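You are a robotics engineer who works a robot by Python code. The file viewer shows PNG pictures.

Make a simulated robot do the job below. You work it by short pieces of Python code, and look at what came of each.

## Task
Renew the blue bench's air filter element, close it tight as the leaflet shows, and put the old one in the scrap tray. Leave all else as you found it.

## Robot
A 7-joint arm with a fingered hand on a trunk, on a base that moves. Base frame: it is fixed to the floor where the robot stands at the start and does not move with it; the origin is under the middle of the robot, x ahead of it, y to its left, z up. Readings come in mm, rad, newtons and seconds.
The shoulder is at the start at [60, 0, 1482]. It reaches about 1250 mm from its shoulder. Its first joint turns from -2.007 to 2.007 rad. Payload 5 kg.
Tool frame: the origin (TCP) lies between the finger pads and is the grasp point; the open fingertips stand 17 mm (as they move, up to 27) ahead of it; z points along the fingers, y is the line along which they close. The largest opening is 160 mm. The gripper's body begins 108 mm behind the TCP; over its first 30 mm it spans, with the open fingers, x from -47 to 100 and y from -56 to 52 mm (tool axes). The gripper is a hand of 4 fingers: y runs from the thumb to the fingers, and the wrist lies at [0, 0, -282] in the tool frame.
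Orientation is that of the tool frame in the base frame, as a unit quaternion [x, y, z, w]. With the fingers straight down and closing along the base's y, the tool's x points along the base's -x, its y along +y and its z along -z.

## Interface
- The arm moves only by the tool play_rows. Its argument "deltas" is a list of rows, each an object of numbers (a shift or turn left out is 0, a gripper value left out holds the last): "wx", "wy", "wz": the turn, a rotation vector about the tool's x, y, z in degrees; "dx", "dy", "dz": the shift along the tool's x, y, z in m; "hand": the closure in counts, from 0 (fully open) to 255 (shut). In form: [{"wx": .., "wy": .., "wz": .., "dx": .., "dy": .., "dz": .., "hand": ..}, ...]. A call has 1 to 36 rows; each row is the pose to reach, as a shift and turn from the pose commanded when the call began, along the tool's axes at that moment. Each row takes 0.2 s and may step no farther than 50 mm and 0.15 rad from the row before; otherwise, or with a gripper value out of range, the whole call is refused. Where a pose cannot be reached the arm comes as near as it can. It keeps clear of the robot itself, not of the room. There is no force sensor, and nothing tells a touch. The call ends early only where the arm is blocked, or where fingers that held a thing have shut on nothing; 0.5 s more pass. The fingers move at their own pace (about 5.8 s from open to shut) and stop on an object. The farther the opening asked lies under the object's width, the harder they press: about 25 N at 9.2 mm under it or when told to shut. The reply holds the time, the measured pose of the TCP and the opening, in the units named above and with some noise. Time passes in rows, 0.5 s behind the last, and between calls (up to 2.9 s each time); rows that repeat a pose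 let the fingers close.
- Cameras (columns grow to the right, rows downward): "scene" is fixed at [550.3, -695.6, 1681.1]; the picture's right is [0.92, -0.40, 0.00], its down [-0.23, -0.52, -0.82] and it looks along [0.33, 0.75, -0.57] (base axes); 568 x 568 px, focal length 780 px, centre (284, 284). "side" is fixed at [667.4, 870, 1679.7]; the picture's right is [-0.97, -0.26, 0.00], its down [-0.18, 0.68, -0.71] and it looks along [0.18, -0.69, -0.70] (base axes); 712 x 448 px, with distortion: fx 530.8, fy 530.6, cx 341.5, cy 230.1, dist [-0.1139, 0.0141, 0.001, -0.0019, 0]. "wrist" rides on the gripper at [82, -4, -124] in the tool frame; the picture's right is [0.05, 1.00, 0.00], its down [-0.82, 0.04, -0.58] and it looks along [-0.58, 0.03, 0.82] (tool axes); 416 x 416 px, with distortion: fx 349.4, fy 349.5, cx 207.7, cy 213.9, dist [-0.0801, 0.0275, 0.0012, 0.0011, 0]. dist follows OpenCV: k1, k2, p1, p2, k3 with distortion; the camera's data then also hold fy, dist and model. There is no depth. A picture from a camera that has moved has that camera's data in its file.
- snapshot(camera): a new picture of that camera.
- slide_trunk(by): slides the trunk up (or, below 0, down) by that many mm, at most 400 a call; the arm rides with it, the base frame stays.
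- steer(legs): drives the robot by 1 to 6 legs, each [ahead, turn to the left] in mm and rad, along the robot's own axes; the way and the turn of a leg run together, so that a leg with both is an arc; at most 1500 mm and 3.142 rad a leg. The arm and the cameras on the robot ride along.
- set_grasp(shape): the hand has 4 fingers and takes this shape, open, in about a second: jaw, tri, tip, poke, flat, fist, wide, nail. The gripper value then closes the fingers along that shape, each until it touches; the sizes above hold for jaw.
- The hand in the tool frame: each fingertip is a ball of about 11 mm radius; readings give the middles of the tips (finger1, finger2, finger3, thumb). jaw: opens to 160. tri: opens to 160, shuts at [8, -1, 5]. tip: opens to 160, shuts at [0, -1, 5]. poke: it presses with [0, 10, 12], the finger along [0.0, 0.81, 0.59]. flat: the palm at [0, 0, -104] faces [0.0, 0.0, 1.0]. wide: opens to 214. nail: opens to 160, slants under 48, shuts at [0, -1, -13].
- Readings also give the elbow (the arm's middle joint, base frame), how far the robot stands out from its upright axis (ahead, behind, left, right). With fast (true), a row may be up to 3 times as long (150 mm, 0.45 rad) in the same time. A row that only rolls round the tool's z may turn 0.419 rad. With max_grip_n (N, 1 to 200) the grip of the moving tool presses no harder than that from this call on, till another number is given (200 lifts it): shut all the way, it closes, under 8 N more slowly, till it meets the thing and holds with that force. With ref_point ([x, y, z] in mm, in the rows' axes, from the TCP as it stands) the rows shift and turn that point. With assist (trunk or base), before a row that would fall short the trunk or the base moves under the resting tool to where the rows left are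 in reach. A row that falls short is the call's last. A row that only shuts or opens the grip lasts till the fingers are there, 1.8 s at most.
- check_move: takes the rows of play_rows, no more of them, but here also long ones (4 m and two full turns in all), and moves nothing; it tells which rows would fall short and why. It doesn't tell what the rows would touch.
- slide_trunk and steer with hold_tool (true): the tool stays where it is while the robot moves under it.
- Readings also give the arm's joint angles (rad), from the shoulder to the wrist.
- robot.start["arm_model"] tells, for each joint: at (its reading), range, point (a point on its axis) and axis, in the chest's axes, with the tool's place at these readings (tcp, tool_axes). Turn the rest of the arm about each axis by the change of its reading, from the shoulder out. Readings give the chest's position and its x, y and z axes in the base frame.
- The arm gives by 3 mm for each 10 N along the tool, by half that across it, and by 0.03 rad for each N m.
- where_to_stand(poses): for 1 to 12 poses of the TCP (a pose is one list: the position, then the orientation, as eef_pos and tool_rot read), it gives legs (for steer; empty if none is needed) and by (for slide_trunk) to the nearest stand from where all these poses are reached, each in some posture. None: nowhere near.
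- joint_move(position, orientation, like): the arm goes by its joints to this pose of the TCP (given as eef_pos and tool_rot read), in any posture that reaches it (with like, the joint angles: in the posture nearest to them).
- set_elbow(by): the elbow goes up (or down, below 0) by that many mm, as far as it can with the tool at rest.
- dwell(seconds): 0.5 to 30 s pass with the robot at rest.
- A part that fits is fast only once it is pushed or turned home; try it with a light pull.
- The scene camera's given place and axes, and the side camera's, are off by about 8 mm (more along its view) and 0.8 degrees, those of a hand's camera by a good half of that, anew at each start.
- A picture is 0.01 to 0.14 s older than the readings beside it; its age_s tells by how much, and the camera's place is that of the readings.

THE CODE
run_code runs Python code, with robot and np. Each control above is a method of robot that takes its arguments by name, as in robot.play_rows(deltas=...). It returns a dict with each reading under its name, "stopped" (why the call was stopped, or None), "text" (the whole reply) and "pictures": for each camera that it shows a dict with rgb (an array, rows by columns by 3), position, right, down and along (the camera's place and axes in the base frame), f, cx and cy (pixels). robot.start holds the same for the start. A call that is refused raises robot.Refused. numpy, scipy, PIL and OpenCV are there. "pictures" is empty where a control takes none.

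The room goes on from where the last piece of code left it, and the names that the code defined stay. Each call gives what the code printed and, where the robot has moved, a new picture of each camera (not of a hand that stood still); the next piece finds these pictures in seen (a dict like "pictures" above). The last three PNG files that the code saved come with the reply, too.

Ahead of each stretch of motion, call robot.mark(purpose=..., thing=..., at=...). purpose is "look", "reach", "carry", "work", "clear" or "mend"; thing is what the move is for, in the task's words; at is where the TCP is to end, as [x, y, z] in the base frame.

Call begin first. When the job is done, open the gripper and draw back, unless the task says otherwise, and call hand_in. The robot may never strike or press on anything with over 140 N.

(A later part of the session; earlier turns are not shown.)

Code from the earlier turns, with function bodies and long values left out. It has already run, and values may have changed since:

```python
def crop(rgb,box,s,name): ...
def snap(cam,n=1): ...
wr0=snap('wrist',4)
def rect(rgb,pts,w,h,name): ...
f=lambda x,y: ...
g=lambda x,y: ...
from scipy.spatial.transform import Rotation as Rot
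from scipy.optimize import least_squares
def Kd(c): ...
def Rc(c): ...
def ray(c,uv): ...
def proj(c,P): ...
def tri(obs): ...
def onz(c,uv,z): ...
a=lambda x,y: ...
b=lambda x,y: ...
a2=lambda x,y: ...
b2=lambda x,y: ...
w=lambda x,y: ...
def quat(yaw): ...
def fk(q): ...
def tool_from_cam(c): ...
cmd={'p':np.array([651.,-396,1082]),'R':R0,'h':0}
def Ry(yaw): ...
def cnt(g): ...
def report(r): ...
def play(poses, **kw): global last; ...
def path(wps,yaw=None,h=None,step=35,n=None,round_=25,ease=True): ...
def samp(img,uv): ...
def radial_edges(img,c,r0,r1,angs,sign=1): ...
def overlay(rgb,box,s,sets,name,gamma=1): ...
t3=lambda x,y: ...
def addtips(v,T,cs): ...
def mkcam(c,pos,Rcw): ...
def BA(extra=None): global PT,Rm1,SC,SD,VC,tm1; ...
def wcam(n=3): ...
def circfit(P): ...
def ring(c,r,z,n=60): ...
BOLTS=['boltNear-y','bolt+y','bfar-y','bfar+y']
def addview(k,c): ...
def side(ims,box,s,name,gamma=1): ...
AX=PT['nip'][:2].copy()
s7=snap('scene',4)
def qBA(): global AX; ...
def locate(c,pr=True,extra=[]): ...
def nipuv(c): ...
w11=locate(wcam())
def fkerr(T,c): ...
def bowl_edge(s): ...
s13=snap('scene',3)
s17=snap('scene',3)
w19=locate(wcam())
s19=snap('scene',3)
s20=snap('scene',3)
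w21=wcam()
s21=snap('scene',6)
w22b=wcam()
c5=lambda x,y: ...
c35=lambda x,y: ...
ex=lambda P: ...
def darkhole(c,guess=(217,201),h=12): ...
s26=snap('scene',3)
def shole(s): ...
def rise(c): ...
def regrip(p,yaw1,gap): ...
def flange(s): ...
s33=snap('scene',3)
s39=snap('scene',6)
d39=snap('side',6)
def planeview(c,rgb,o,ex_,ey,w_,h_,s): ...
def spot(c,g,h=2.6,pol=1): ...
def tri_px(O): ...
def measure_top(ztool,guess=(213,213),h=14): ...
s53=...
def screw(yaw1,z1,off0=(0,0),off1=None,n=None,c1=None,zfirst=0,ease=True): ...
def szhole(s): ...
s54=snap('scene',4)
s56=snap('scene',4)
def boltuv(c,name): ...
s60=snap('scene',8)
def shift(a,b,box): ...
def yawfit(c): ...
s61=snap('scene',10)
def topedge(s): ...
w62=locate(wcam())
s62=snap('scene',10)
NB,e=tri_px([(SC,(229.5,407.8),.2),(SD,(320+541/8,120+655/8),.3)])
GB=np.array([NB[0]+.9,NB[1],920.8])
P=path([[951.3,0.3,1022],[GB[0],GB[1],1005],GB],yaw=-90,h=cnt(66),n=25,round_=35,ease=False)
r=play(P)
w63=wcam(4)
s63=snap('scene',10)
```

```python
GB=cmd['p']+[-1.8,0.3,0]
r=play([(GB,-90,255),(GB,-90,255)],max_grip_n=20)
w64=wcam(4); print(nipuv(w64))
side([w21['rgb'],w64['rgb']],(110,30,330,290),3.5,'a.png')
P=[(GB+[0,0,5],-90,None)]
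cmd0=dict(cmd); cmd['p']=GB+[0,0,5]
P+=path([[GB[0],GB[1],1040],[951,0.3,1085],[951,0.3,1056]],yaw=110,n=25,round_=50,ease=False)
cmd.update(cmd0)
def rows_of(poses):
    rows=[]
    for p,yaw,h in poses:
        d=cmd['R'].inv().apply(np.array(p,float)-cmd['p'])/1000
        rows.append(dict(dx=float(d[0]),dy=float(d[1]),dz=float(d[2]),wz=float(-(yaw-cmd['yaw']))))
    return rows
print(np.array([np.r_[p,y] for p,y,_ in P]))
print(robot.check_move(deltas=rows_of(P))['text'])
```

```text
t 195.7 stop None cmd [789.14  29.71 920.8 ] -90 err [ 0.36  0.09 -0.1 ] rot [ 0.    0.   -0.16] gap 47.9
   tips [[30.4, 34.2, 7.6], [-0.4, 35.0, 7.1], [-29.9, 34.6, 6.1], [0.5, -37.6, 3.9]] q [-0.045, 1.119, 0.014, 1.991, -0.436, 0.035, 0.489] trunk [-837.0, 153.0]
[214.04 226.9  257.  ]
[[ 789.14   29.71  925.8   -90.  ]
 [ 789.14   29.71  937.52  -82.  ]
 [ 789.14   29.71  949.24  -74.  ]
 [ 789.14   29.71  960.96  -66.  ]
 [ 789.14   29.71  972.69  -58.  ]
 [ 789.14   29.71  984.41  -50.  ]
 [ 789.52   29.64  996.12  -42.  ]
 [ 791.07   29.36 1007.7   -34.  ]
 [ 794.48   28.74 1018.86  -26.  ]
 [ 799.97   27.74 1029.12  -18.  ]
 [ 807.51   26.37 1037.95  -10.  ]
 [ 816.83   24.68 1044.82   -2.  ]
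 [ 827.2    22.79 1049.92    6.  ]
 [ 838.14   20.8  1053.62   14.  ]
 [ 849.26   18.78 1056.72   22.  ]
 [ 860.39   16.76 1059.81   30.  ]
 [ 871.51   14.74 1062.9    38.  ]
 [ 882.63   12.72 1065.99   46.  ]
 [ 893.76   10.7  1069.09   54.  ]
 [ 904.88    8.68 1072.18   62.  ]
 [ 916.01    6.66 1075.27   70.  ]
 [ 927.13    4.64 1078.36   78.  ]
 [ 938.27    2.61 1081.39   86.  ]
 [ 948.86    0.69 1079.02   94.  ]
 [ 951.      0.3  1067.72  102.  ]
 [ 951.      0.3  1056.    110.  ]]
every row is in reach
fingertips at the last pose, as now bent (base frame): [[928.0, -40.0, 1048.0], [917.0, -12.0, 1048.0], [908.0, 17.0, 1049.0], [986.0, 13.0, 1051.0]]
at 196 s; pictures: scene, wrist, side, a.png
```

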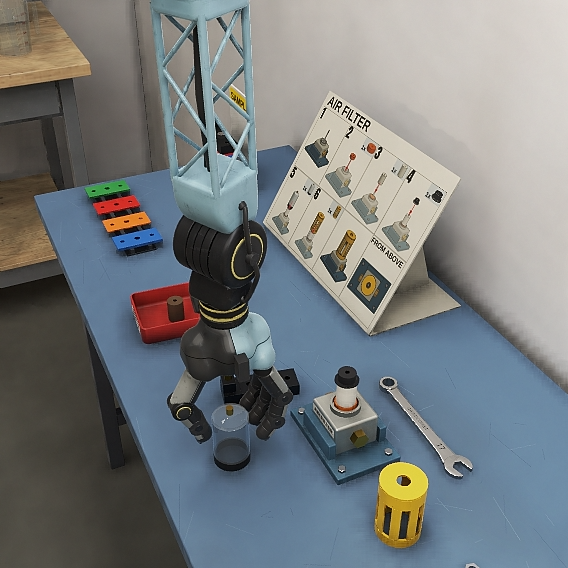

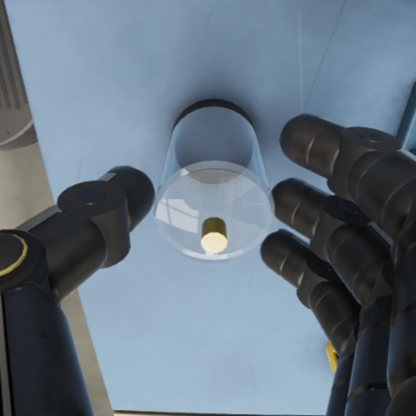

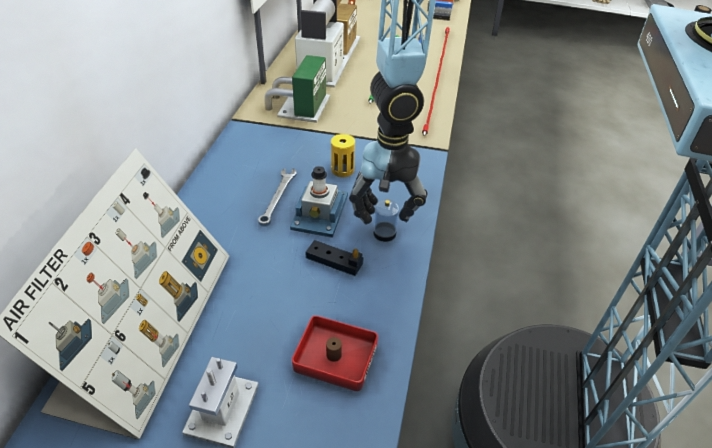

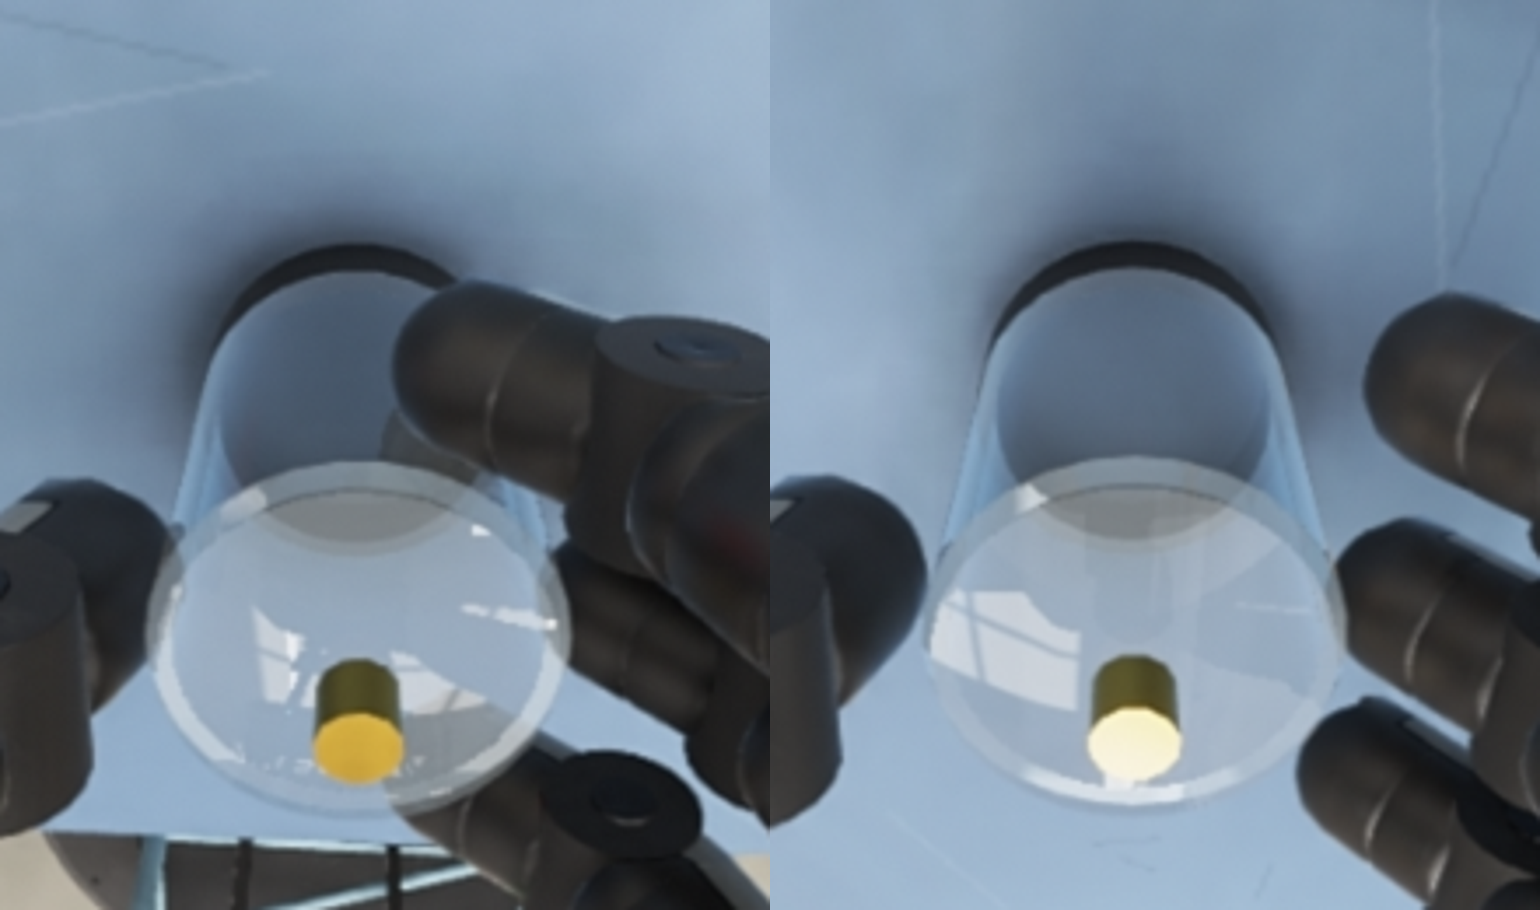

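```python
r=robot.dwell(seconds=0.5); last=r; report(r)
w65=wcam(4)
if 30<r['finger_gap']<36:
    robot.mark(purpose='carry',thing='bowl (onto the filter head)',at=[951,0,990])
    P[-3]=(P[-3][0]+[0,0,0],P[-3][1],None)
    r=play(P+[(np.array([951,0.3,1052]),115,None)])
    print(r['text'])
    w66=locate(wcam(4)); s66=snap('scene',4); d66=snap('side',4)
    side([w65['rgb'],w66['rgb']],(110,30,330,290),3.5,'a.png'); crop(s66['rgb'],(300,290,400,440),7,'b.png')
```

```text
t 196.2 stop None cmd [789.14  29.71 920.8 ] -90 err [ 0.36  0.09 -0.4 ] rot [-0.08  0.08 -0.16] gap 45.0
   tips [[29.8, 26.3, 5.7], [0.1, 35.6, 6.0], [-29.8, 27.2, 6.0], [0.5, -37.6, 3.9]] q [-0.045, 1.119, 0.014, 1.991, -0.436, 0.035, 0.489] trunk [-837.0, 153.0]
at 196 s; pictures: scene, wrist, side
```

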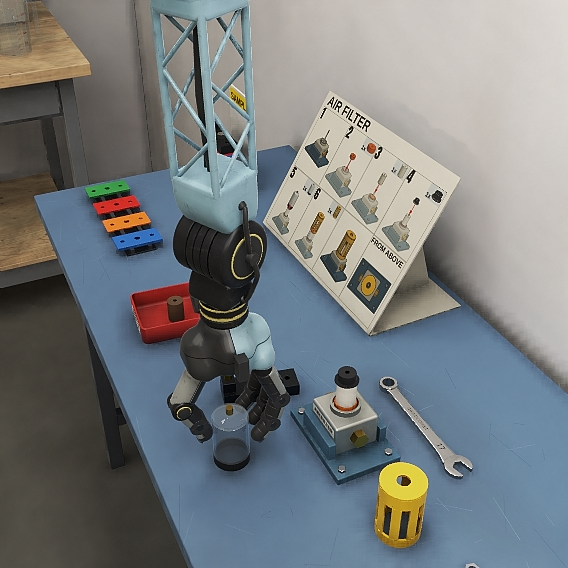

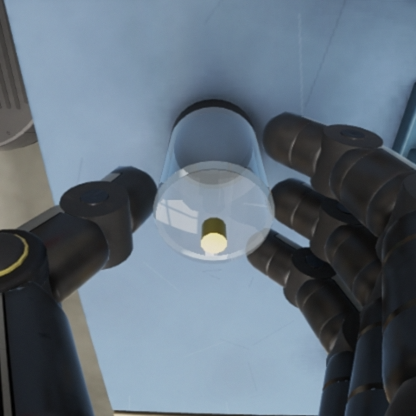

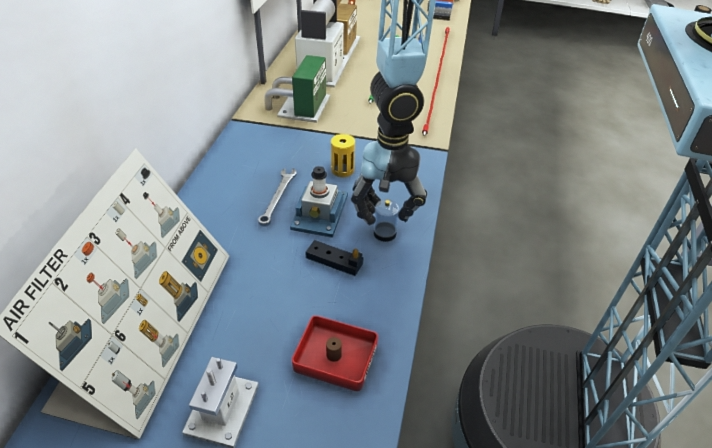

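```python
r=robot.dwell(seconds=1.6); last=r; report(r)
w65=wcam(4)
if 30<r['finger_gap']<38:
    robot.mark(purpose='carry',thing='bowl (onto the filter head)',at=[951,0,990])
    r=play(P+[(np.array([951,0.3,1052]),115,None)])
    print(r['text'])
    w66=locate(wcam(4)); s66=snap('scene',4); d66=snap('side',4)
    side([w65['rgb'],w66['rgb']],(110,30,330,290),3.5,'a.png'); crop(s66['rgb'],(300,290,400,440),7,'b.png')
```

```text
t 197.8 stop None cmd [789.14  29.71 920.8 ] -90 err [-0.24 -0.91 -0.6 ] rot [-0.08  0.08 -0.16] gap 34.9
   tips [[29.3, 12.3, 7.4], [0.6, 31.9, 4.8], [-29.6, 13.5, 6.5], [0.5, -37.6, 3.9]] q [-0.044, 1.121, 0.014, 1.991, -0.438, 0.035, 0.489] trunk [-837.0, 153.0]
t 203.7 stop None cmd [ 951.     0.3 1052. ] 115 err [-0.2  0.2 -0.4] rot [-0.06 -0.1   0.16] gap 33.1
   tips [[29.3, 12.3, 7.4], [0.6, 31.9, 4.8], [-30.7, 12.4, 5.6], [0.1, -36.9, 4.4]] q [0.599, 1.236, 0.867, 1.693, -1.236, 0.867, -2.733] trunk [-837.0, 153.0]
clock: 203.7
eef_pos: [950.8, 0.5, 1051.6]
tool_rot: [0.844, -0.536, 0.001, 0.0]
finger_gap: 33.1
shape: jaw
fingertips: [[29.3, 12.3, 7.4], [0.6, 31.9, 4.8], [-30.7, 12.4, 5.6], [0.1, -36.9, 4.4]]
joint angles: [0.599, 1.236, 0.867, 1.693, -1.236, 0.867, -2.733]
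elbow: [679.6, -245.0, 1618.4]
joints allow a turn about the tool's z of: [6.283, -0.349]
trunk travel left (down, up): [-837.0, 153.0]
robot x, y, heading: [207.7, 1.3, 0.005]
stands out: [831.0, 310.0, 350.0, 350.0]
chest position: [206.0, -0.5, 1481.8]
chest axes: [[1.0, 0.0, 0.0], [0.0, 1.0, 0.0002], [0.0, -0.0002, 1.0]]
  locate 3 tcp [ 950.34    0.49 1050.75] -cmd [-0.66  0.19 -1.25] rot [-0.11 -0.15  0.02] cost 14.7
at 204 s; pictures: scene, wrist, side, a.png, b.png
```

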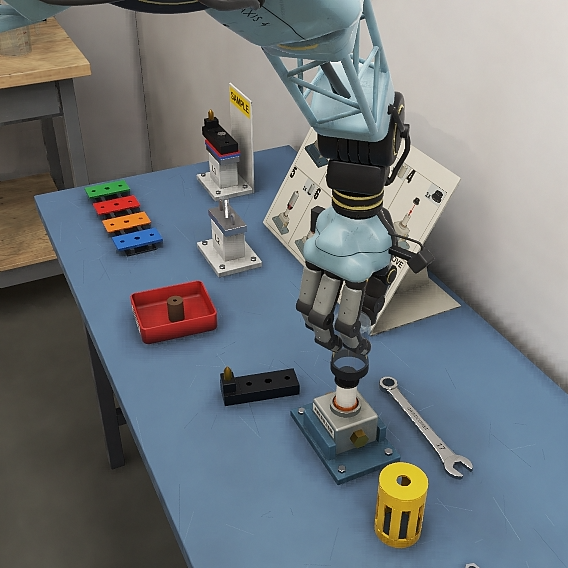

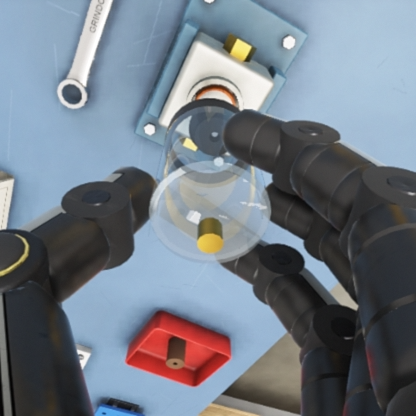

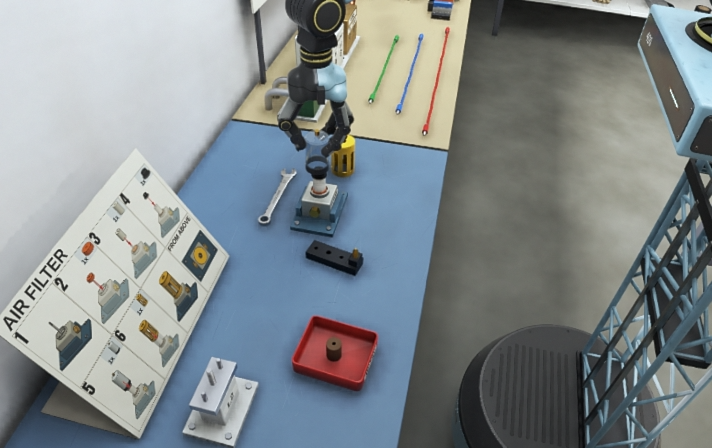

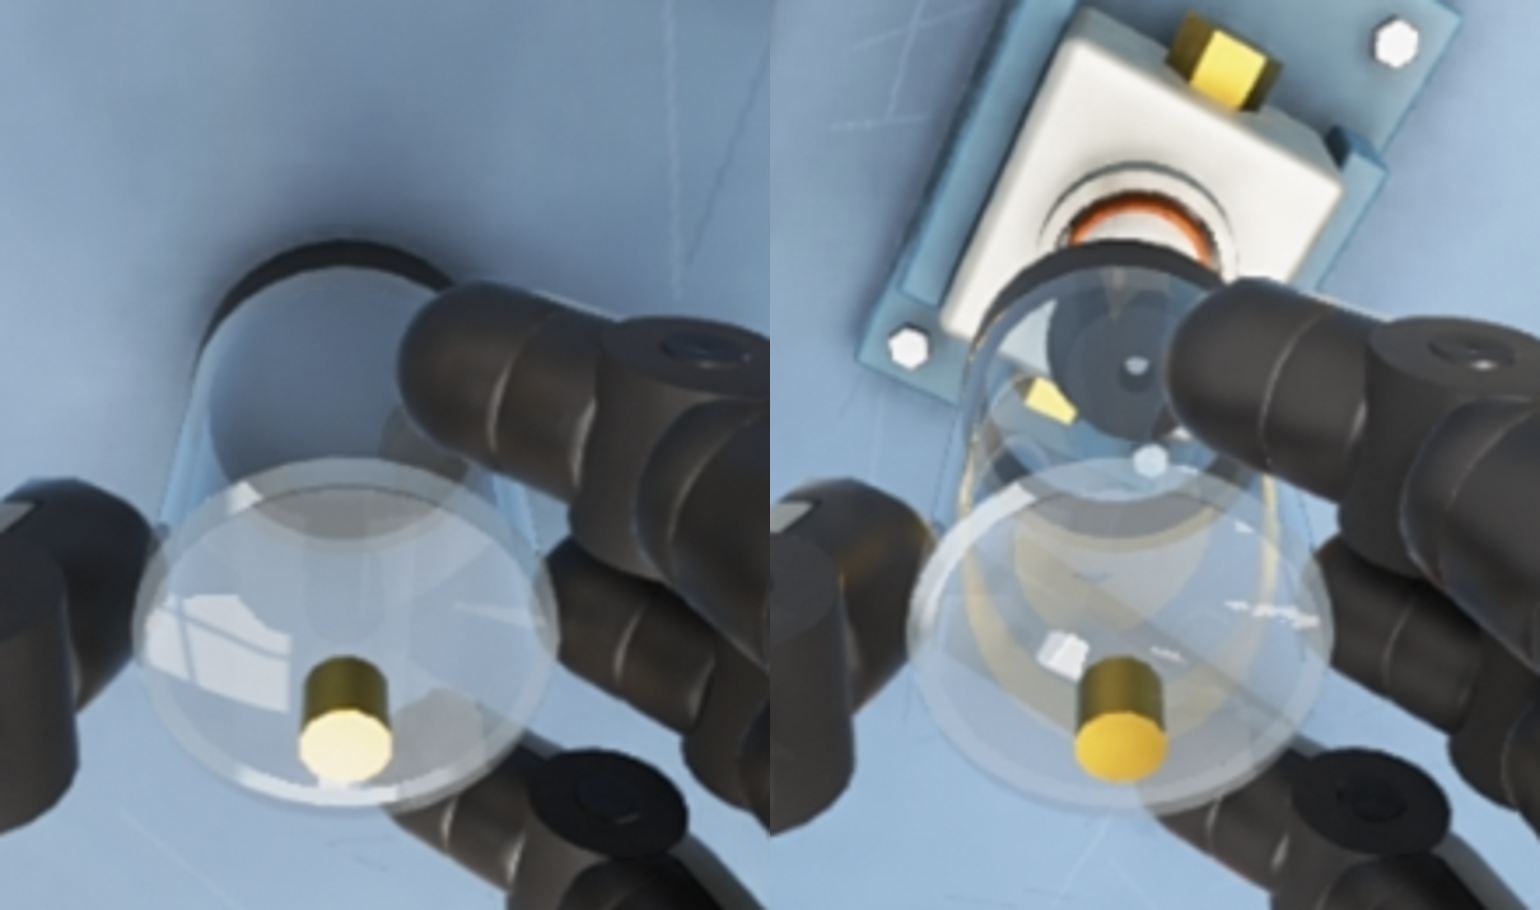

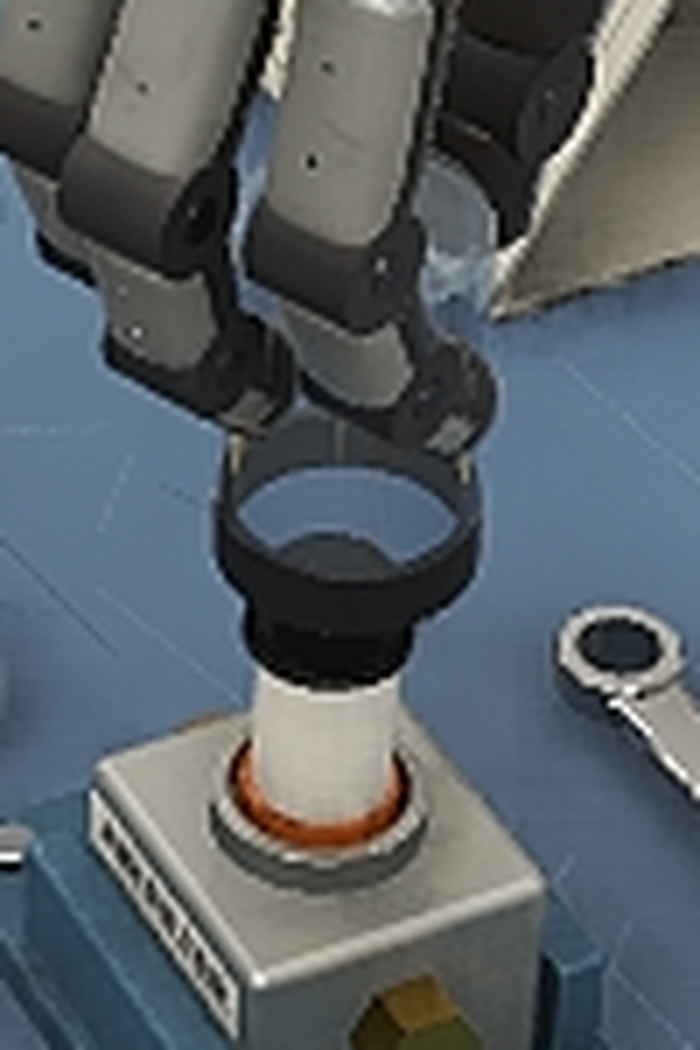

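```python
CT=mkcam(wr0,tm1,Rm1)
def intool(uv,z): return onz(CT,uv,z)
print('nipple in tool',intool(c35(351,746),-25.3),' ref w11',intool(c35(372,743),-25.6),w11['R'].inv().apply(np.r_[AX,1008.5]-locate(w11,False)['tcp']))
def ringbottom(c,z,r_=25.3):
    E=radial_edges(c['rgb'].mean(2),(212,142),38,48,np.arange(205,295,5)); Pq=np.array([intool(e,z) for e in E])
    s=least_squares(lambda x:np.linalg.norm(Pq[:,:2]-x,axis=1)-r_,[0,0],loss='soft_l1',f_scale=.2); return s.x,np.abs(s.fun).mean()
print(ringbottom(w11,69.6),ringbottom(w65,70),ringbottom(w66,70))
OFFB=np.array([0.1,-2.6,0])
def tcp_for(off,yaw): return (np.r_[AX,0]-Ry(yaw).apply(off))[:2]
err=w66['tcp']-cmd['p']; print(tcp_for(OFFB,118),err)
xy=tcp_for(OFFB,118)-np.array([-.9,0])
r=play(path([[*xy,1040],[*xy,996]],yaw=120,n=8))
w67=locate(wcam(4)); s67=snap('scene',4); d67=snap('side',4)
print(ringbottom(w67,70),'axis in tool',w67['R'].inv().apply(np.r_[AX,920]-w67['tcp']))
side([w19['rgb'],w67['rgb']],(110,30,330,290),3.5,'a.png'); side([s19['rgb'],s67['rgb']],(315,330,385,430),10,'b.png',gamma=.7)
```

```text
nipple in tool [ -1.02  -2.5  -25.3 ]  ref w11 [ -0.2   -0.25 -25.6 ] [ -0.46  -0.14 -25.71]
(array([ 0.44, -0.69]), np.float64(0.038774450214968996)) (array([ 0.33, -4.07]), np.float64(0.06167544283658661)) (array([ 0.55, -3.83]), np.float64(0.11433248373973173))
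[947.93  -1.35] [-0.66  0.19 -1.25]
t 205.8 stop None cmd [948.83  -1.35 996.  ] 120.0 err [-0.83  0.35 -1.7 ] rot [-0.1   0.06 -0.  ] gap 33.8
   tips [[29.3, 12.3, 7.4], [0.0, 32.0, 6.1], [-30.7, 12.4, 5.6], [0.1, -36.9, 4.4]] q [0.576, 1.316, 0.824, 1.656, -1.304, 0.829, -2.791] trunk [-837.0, 153.0]
  locate 2 tcp [947.64  -1.86 994.52] -cmd [-1.19 -0.51 -1.48] rot [-0.12  0.06  0.05] cost 0.5
(array([ 0.9 , -3.94]), np.float64(0.04954160619448859)) axis in tool [-0.19 -3.25 74.51]
at 206 s; pictures: scene, wrist, side, a.png, b.png
```

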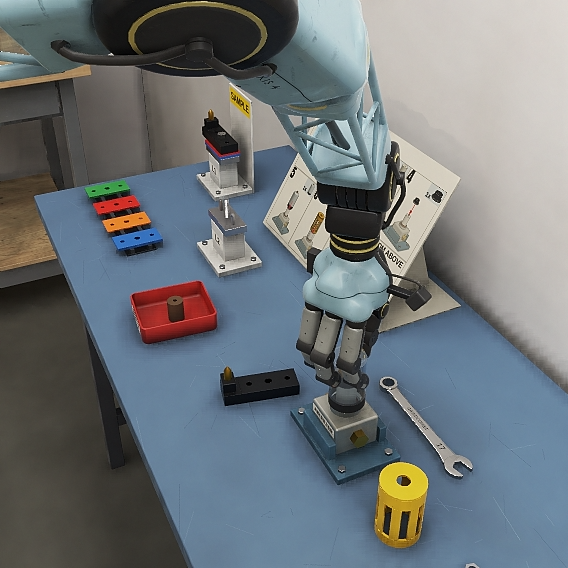

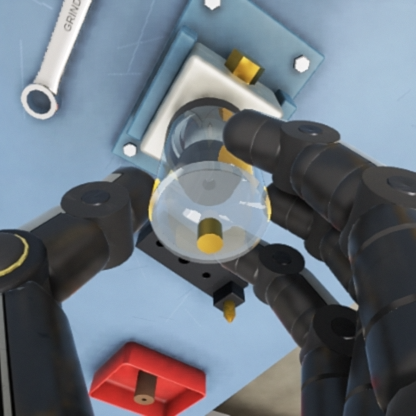

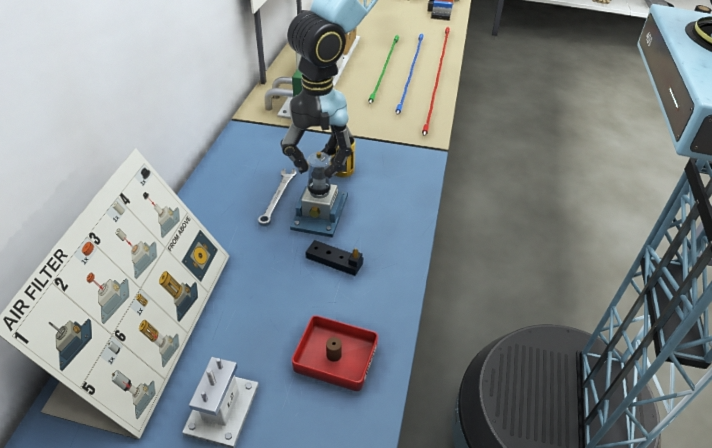

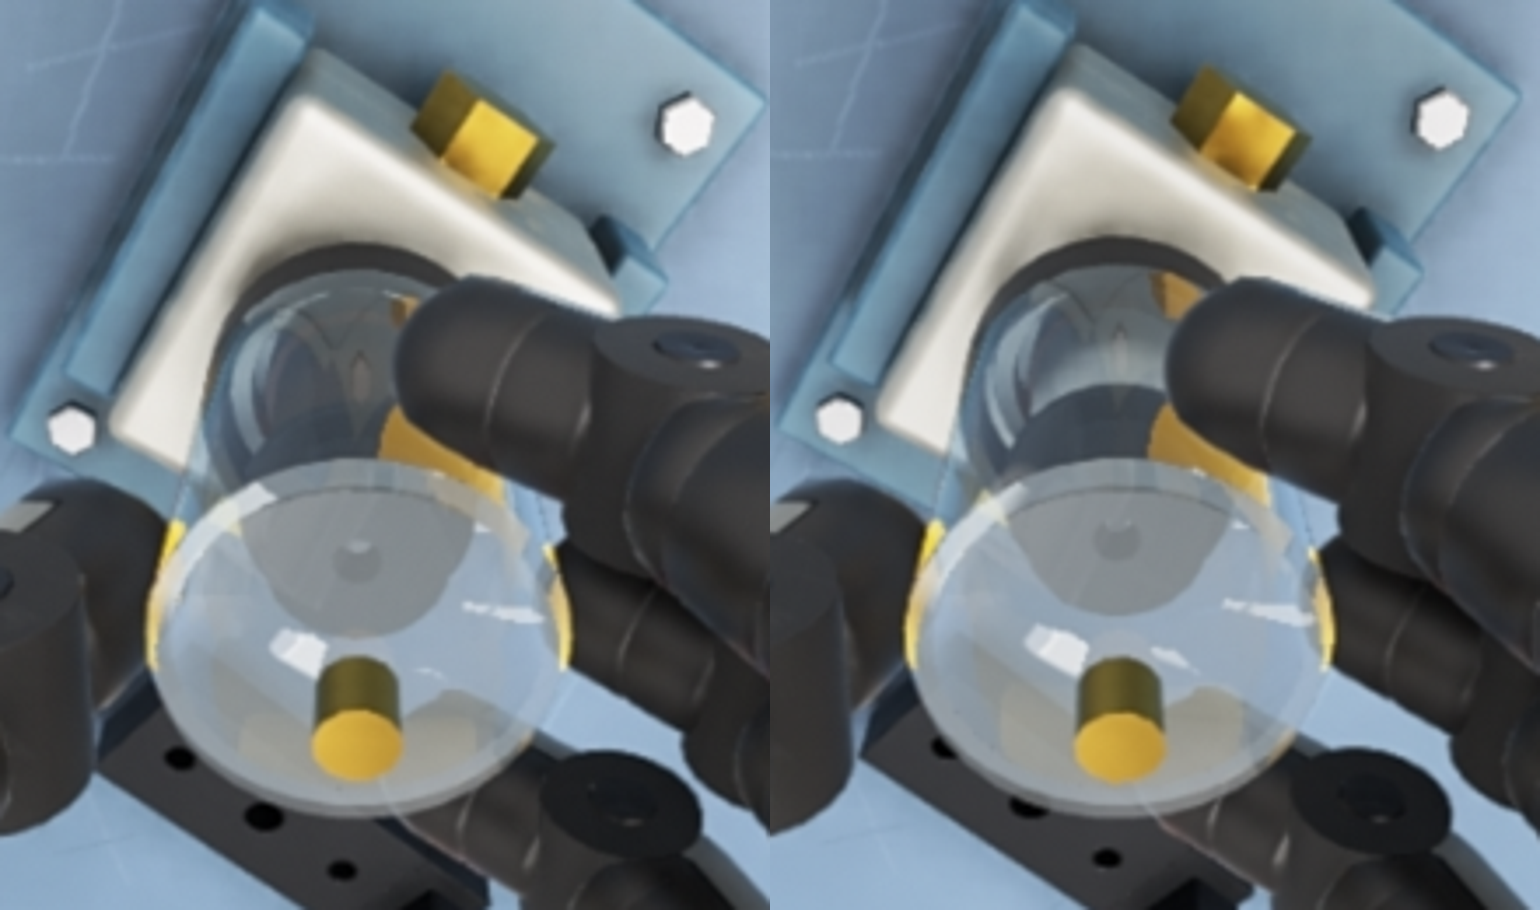

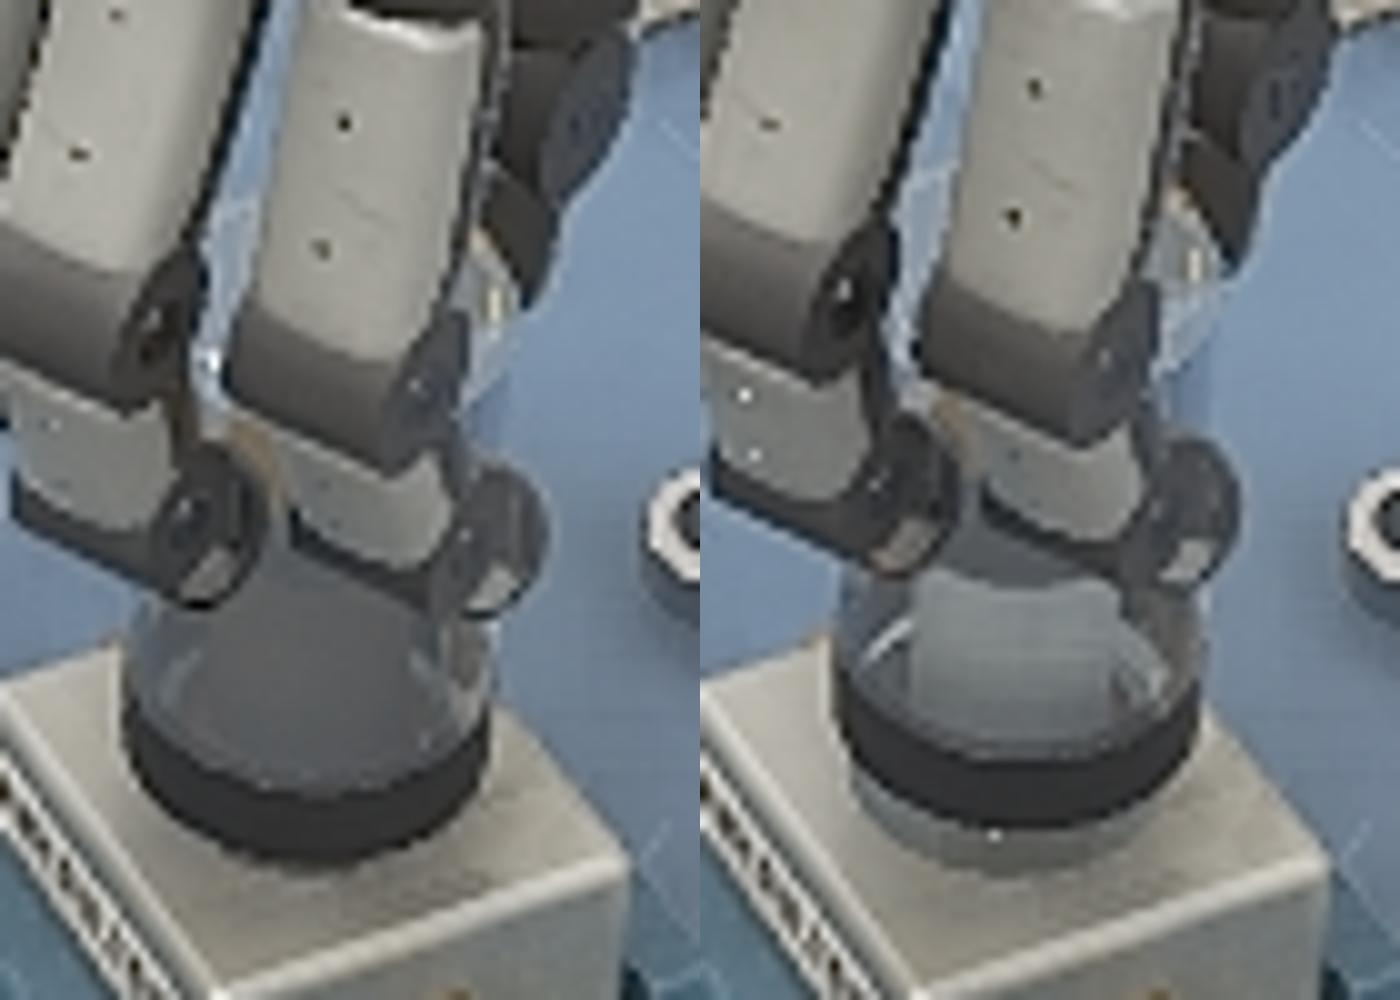

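```python
p=cmd['p']+[-1.2,.65,0]
r=play([(p+[0,0,-1.5],120,None),(p+[0,0,-3],120,None),(p+[0,0,-5],120,None),(p+[0,0,-7],120,None)])
w68=locate(wcam(4)); s68=snap('scene',4)
print(ringbottom(w68,70),'axis in tool',w68['R'].inv().apply(np.r_[AX,920]-w68['tcp']))
w19b=locate(w19); print(ringbottom(w19b,69.4),w19b['R'].inv().apply(np.r_[AX,920]-w19b['tcp']))
side([w19['rgb'],w68['rgb']],(110,30,330,290),3.5,'a.png'); side([s19['rgb'],s68['rgb']],(315,330,385,430),10,'b.png',gamma=.7)
```

```text
t 207.1 stop None cmd [947.63  -0.7  989.  ] 120 err [-0.33  0.4  -0.1 ] rot [-0.04  0.16 -0.  ] gap 33.9
   tips [[29.8, 10.4, 6.6], [0.3, 32.1, 5.2], [-30.7, 10.9, 5.7], [0.9, -38.2, 4.2]] q [0.572, 1.323, 0.817, 1.653, -1.309, 0.822, -2.786] trunk [-837.0, 153.0]
  locate 2 tcp [947.44  -1.55 988.38] -cmd [-0.19 -0.85 -0.62] rot [-0.07  0.15  0.08] cost 1.1
(array([ 0.39, -3.76]), np.float64(0.058698848597381094)) axis in tool [ 0.29 -3.32 68.38]
  locate 2 tcp [948.9   -1.37 988.84] -cmd [-1.42 -1.09 -1.16] rot [0.13 0.04 0.07] cost 1.2
(array([ 0.23, -2.02]), np.float64(0.2674247930566074)) [-0.16 -1.73 68.84]
at 207 s; pictures: scene, wrist, side, a.png, b.png
```

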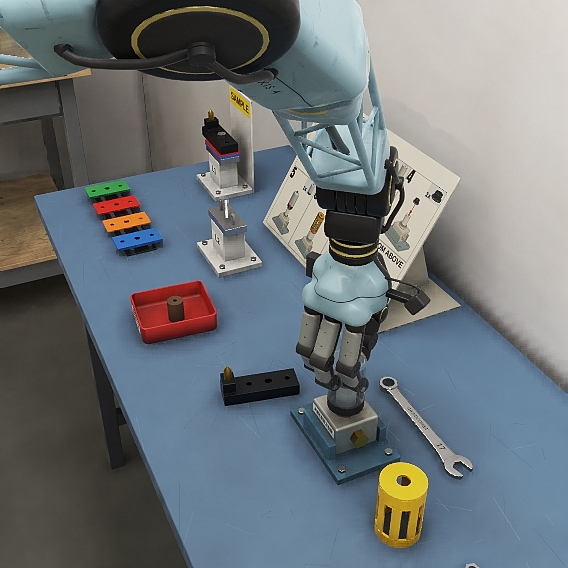

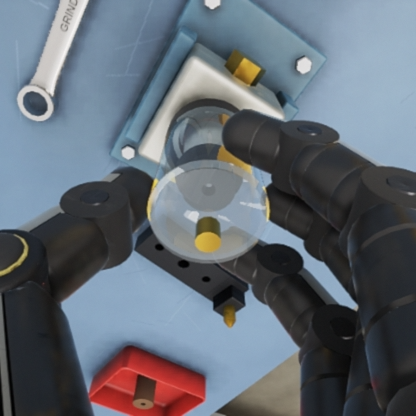

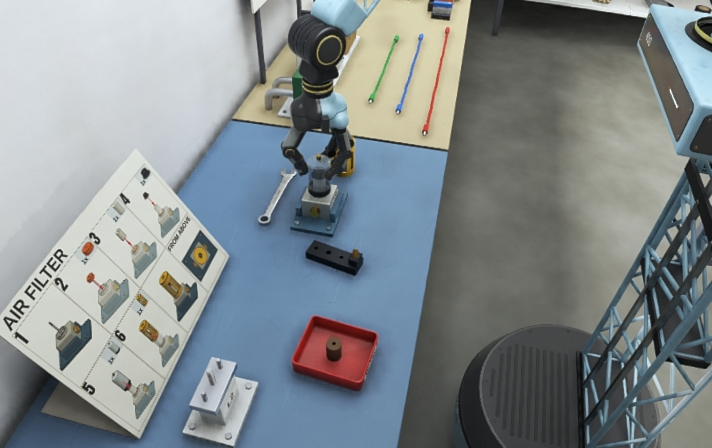

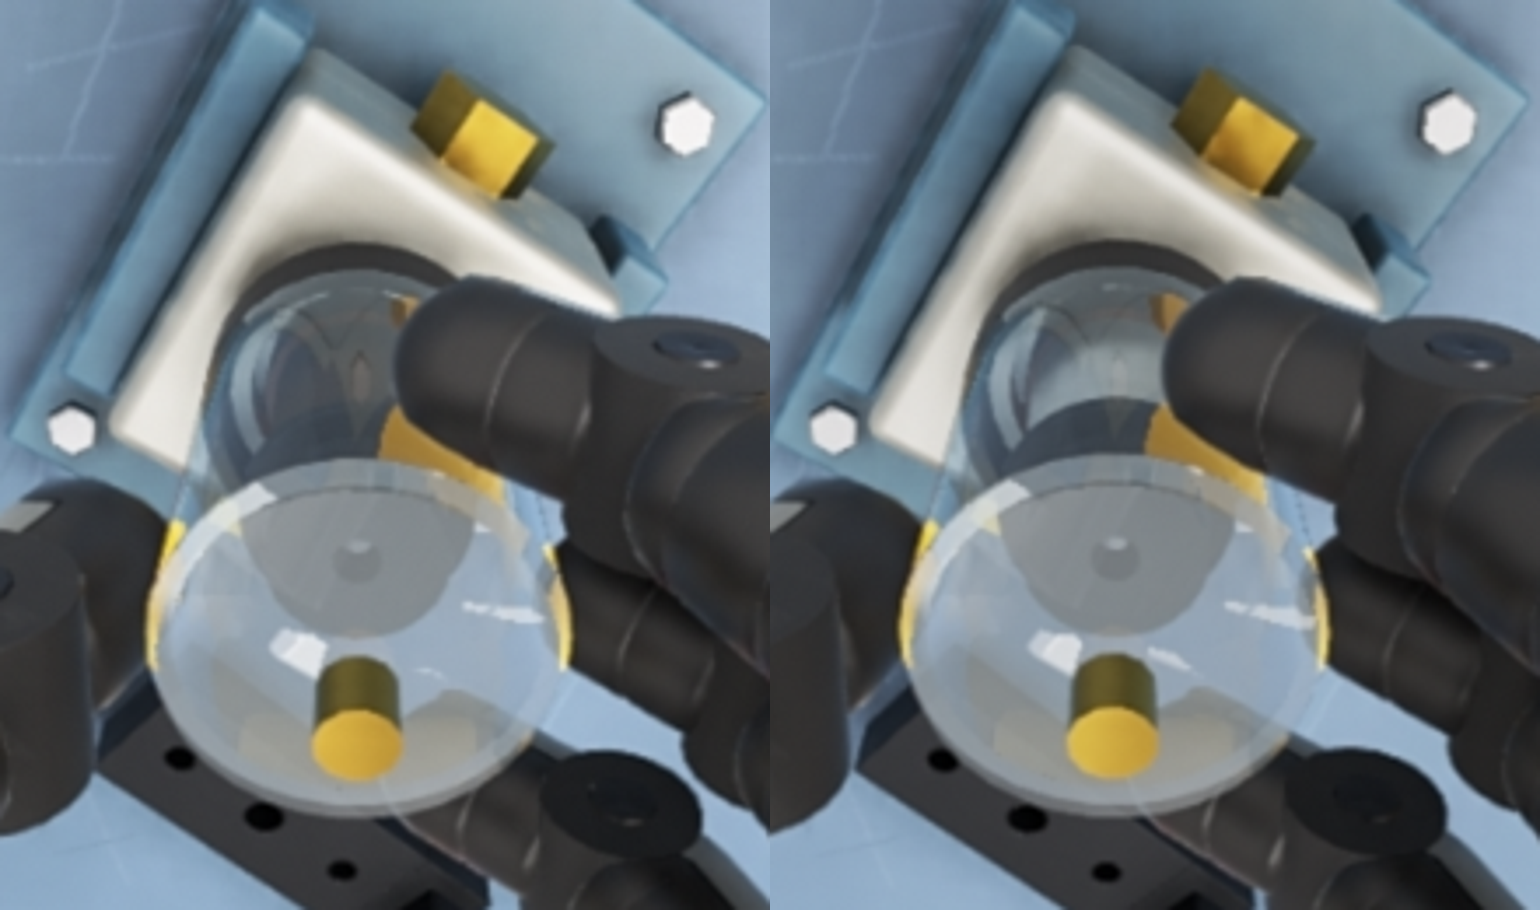

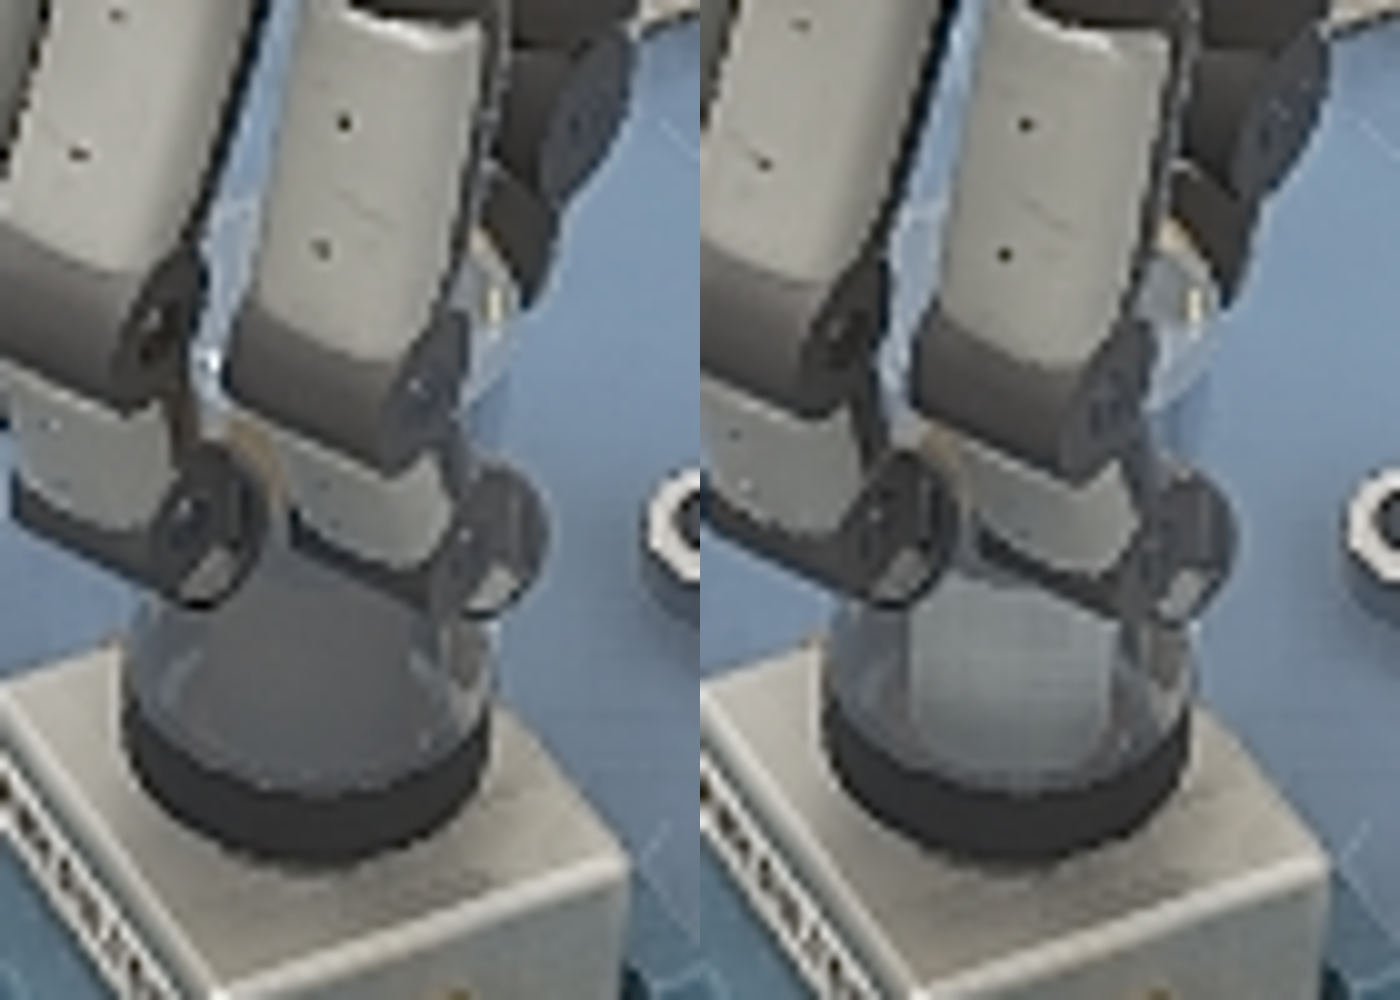

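```python
def snip(s):
    im=s['rgb'][346:366,341:356]; y=np.clip(im[:,:,0]-im[:,:,2]-40,0,None); yy,xx=np.mgrid[:20,:15]; return 346.5+(y*yy).sum()/y.sum()
print([round((snip(s7)-snip(s))/.575,2) for s in (s7,s13,s17,s20)])
robot.mark(purpose='work',thing='bowl (screw on)',at=[950,0,983])
r=play(screw(-105,989-.8-1.9,(.1,-3.4),(0,-2.6),c1=[950.9,0.4],zfirst=-.8,n=16))
w69=locate(wcam()); s69=snap('scene',6); h=(snip(s7)-snip(s69))/.575; print(h,bowl_edge(s69))
side([s17['rgb'],s69['rgb']],(315,330,385,430),10,'b.png',gamma=.7)
if h<4.8:
    r=play(screw(-297,cmd['p'][2]-1.3,(0,-2.6),(0,-2.0),n=13))
    w70=locate(wcam()); s70=snap('scene',6); h=(snip(s7)-snip(s70))/.575; print(h,bowl_edge(s70))
    side([w69['rgb'],w70['rgb']],(110,30,330,290),3.5,'a.png'); side([s17['rgb'],s69['rgb'],s70['rgb']],(320,340,380,430),9,'b.png',gamma=.7)
```

```text
[np.float64(0.0), np.float64(0.69), np.float64(3.77), np.float64(10.44)]
t 210.8 stop None cmd [953.41  -0.27 986.3 ] -105.0 err [-1.11 -0.83  0.8 ] rot [-0.11 -0.23 -0.44] gap 32.7
   tips [[29.8, 10.4, 6.6], [0.3, 31.0, 6.9], [-30.7, 10.9, 5.7], [-0.5, -37.0, 3.8]] q [0.152, 1.105, 0.206, 1.641, -0.45, 0.438, 0.621] trunk [-837.0, 153.0]
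  locate 1 tcp [953.61  -1.36 986.82] -cmd [ 0.2  -1.09  0.52] rot [-0.12 -0.26 -0.48] cost 1.0
4.171437670710099 417.16
t 213.8 stop None cmd [949.12   1.31 985.  ] -297.0 err [-0.72  0.49 -1.3 ] rot [-0.16  0.04 -0.23] gap 32.9
   tips [[29.8, 10.4, 6.6], [0.5, 31.1, 4.8], [-30.7, 10.9, 5.7], [-0.5, -37.0, 3.8]] q [-0.37, 1.182, -0.508, 1.648, 0.956, 0.581, 2.909] trunk [-837.0, 153.0]
  locate 1 tcp [948.95   3.11 983.94] -cmd [-0.17  1.81 -1.06] rot [-0.13  0.02 -0.17] cost 1.1
2.242416851787885 417.9
at 214 s; pictures: scene, wrist, side, a.png, b.png
```

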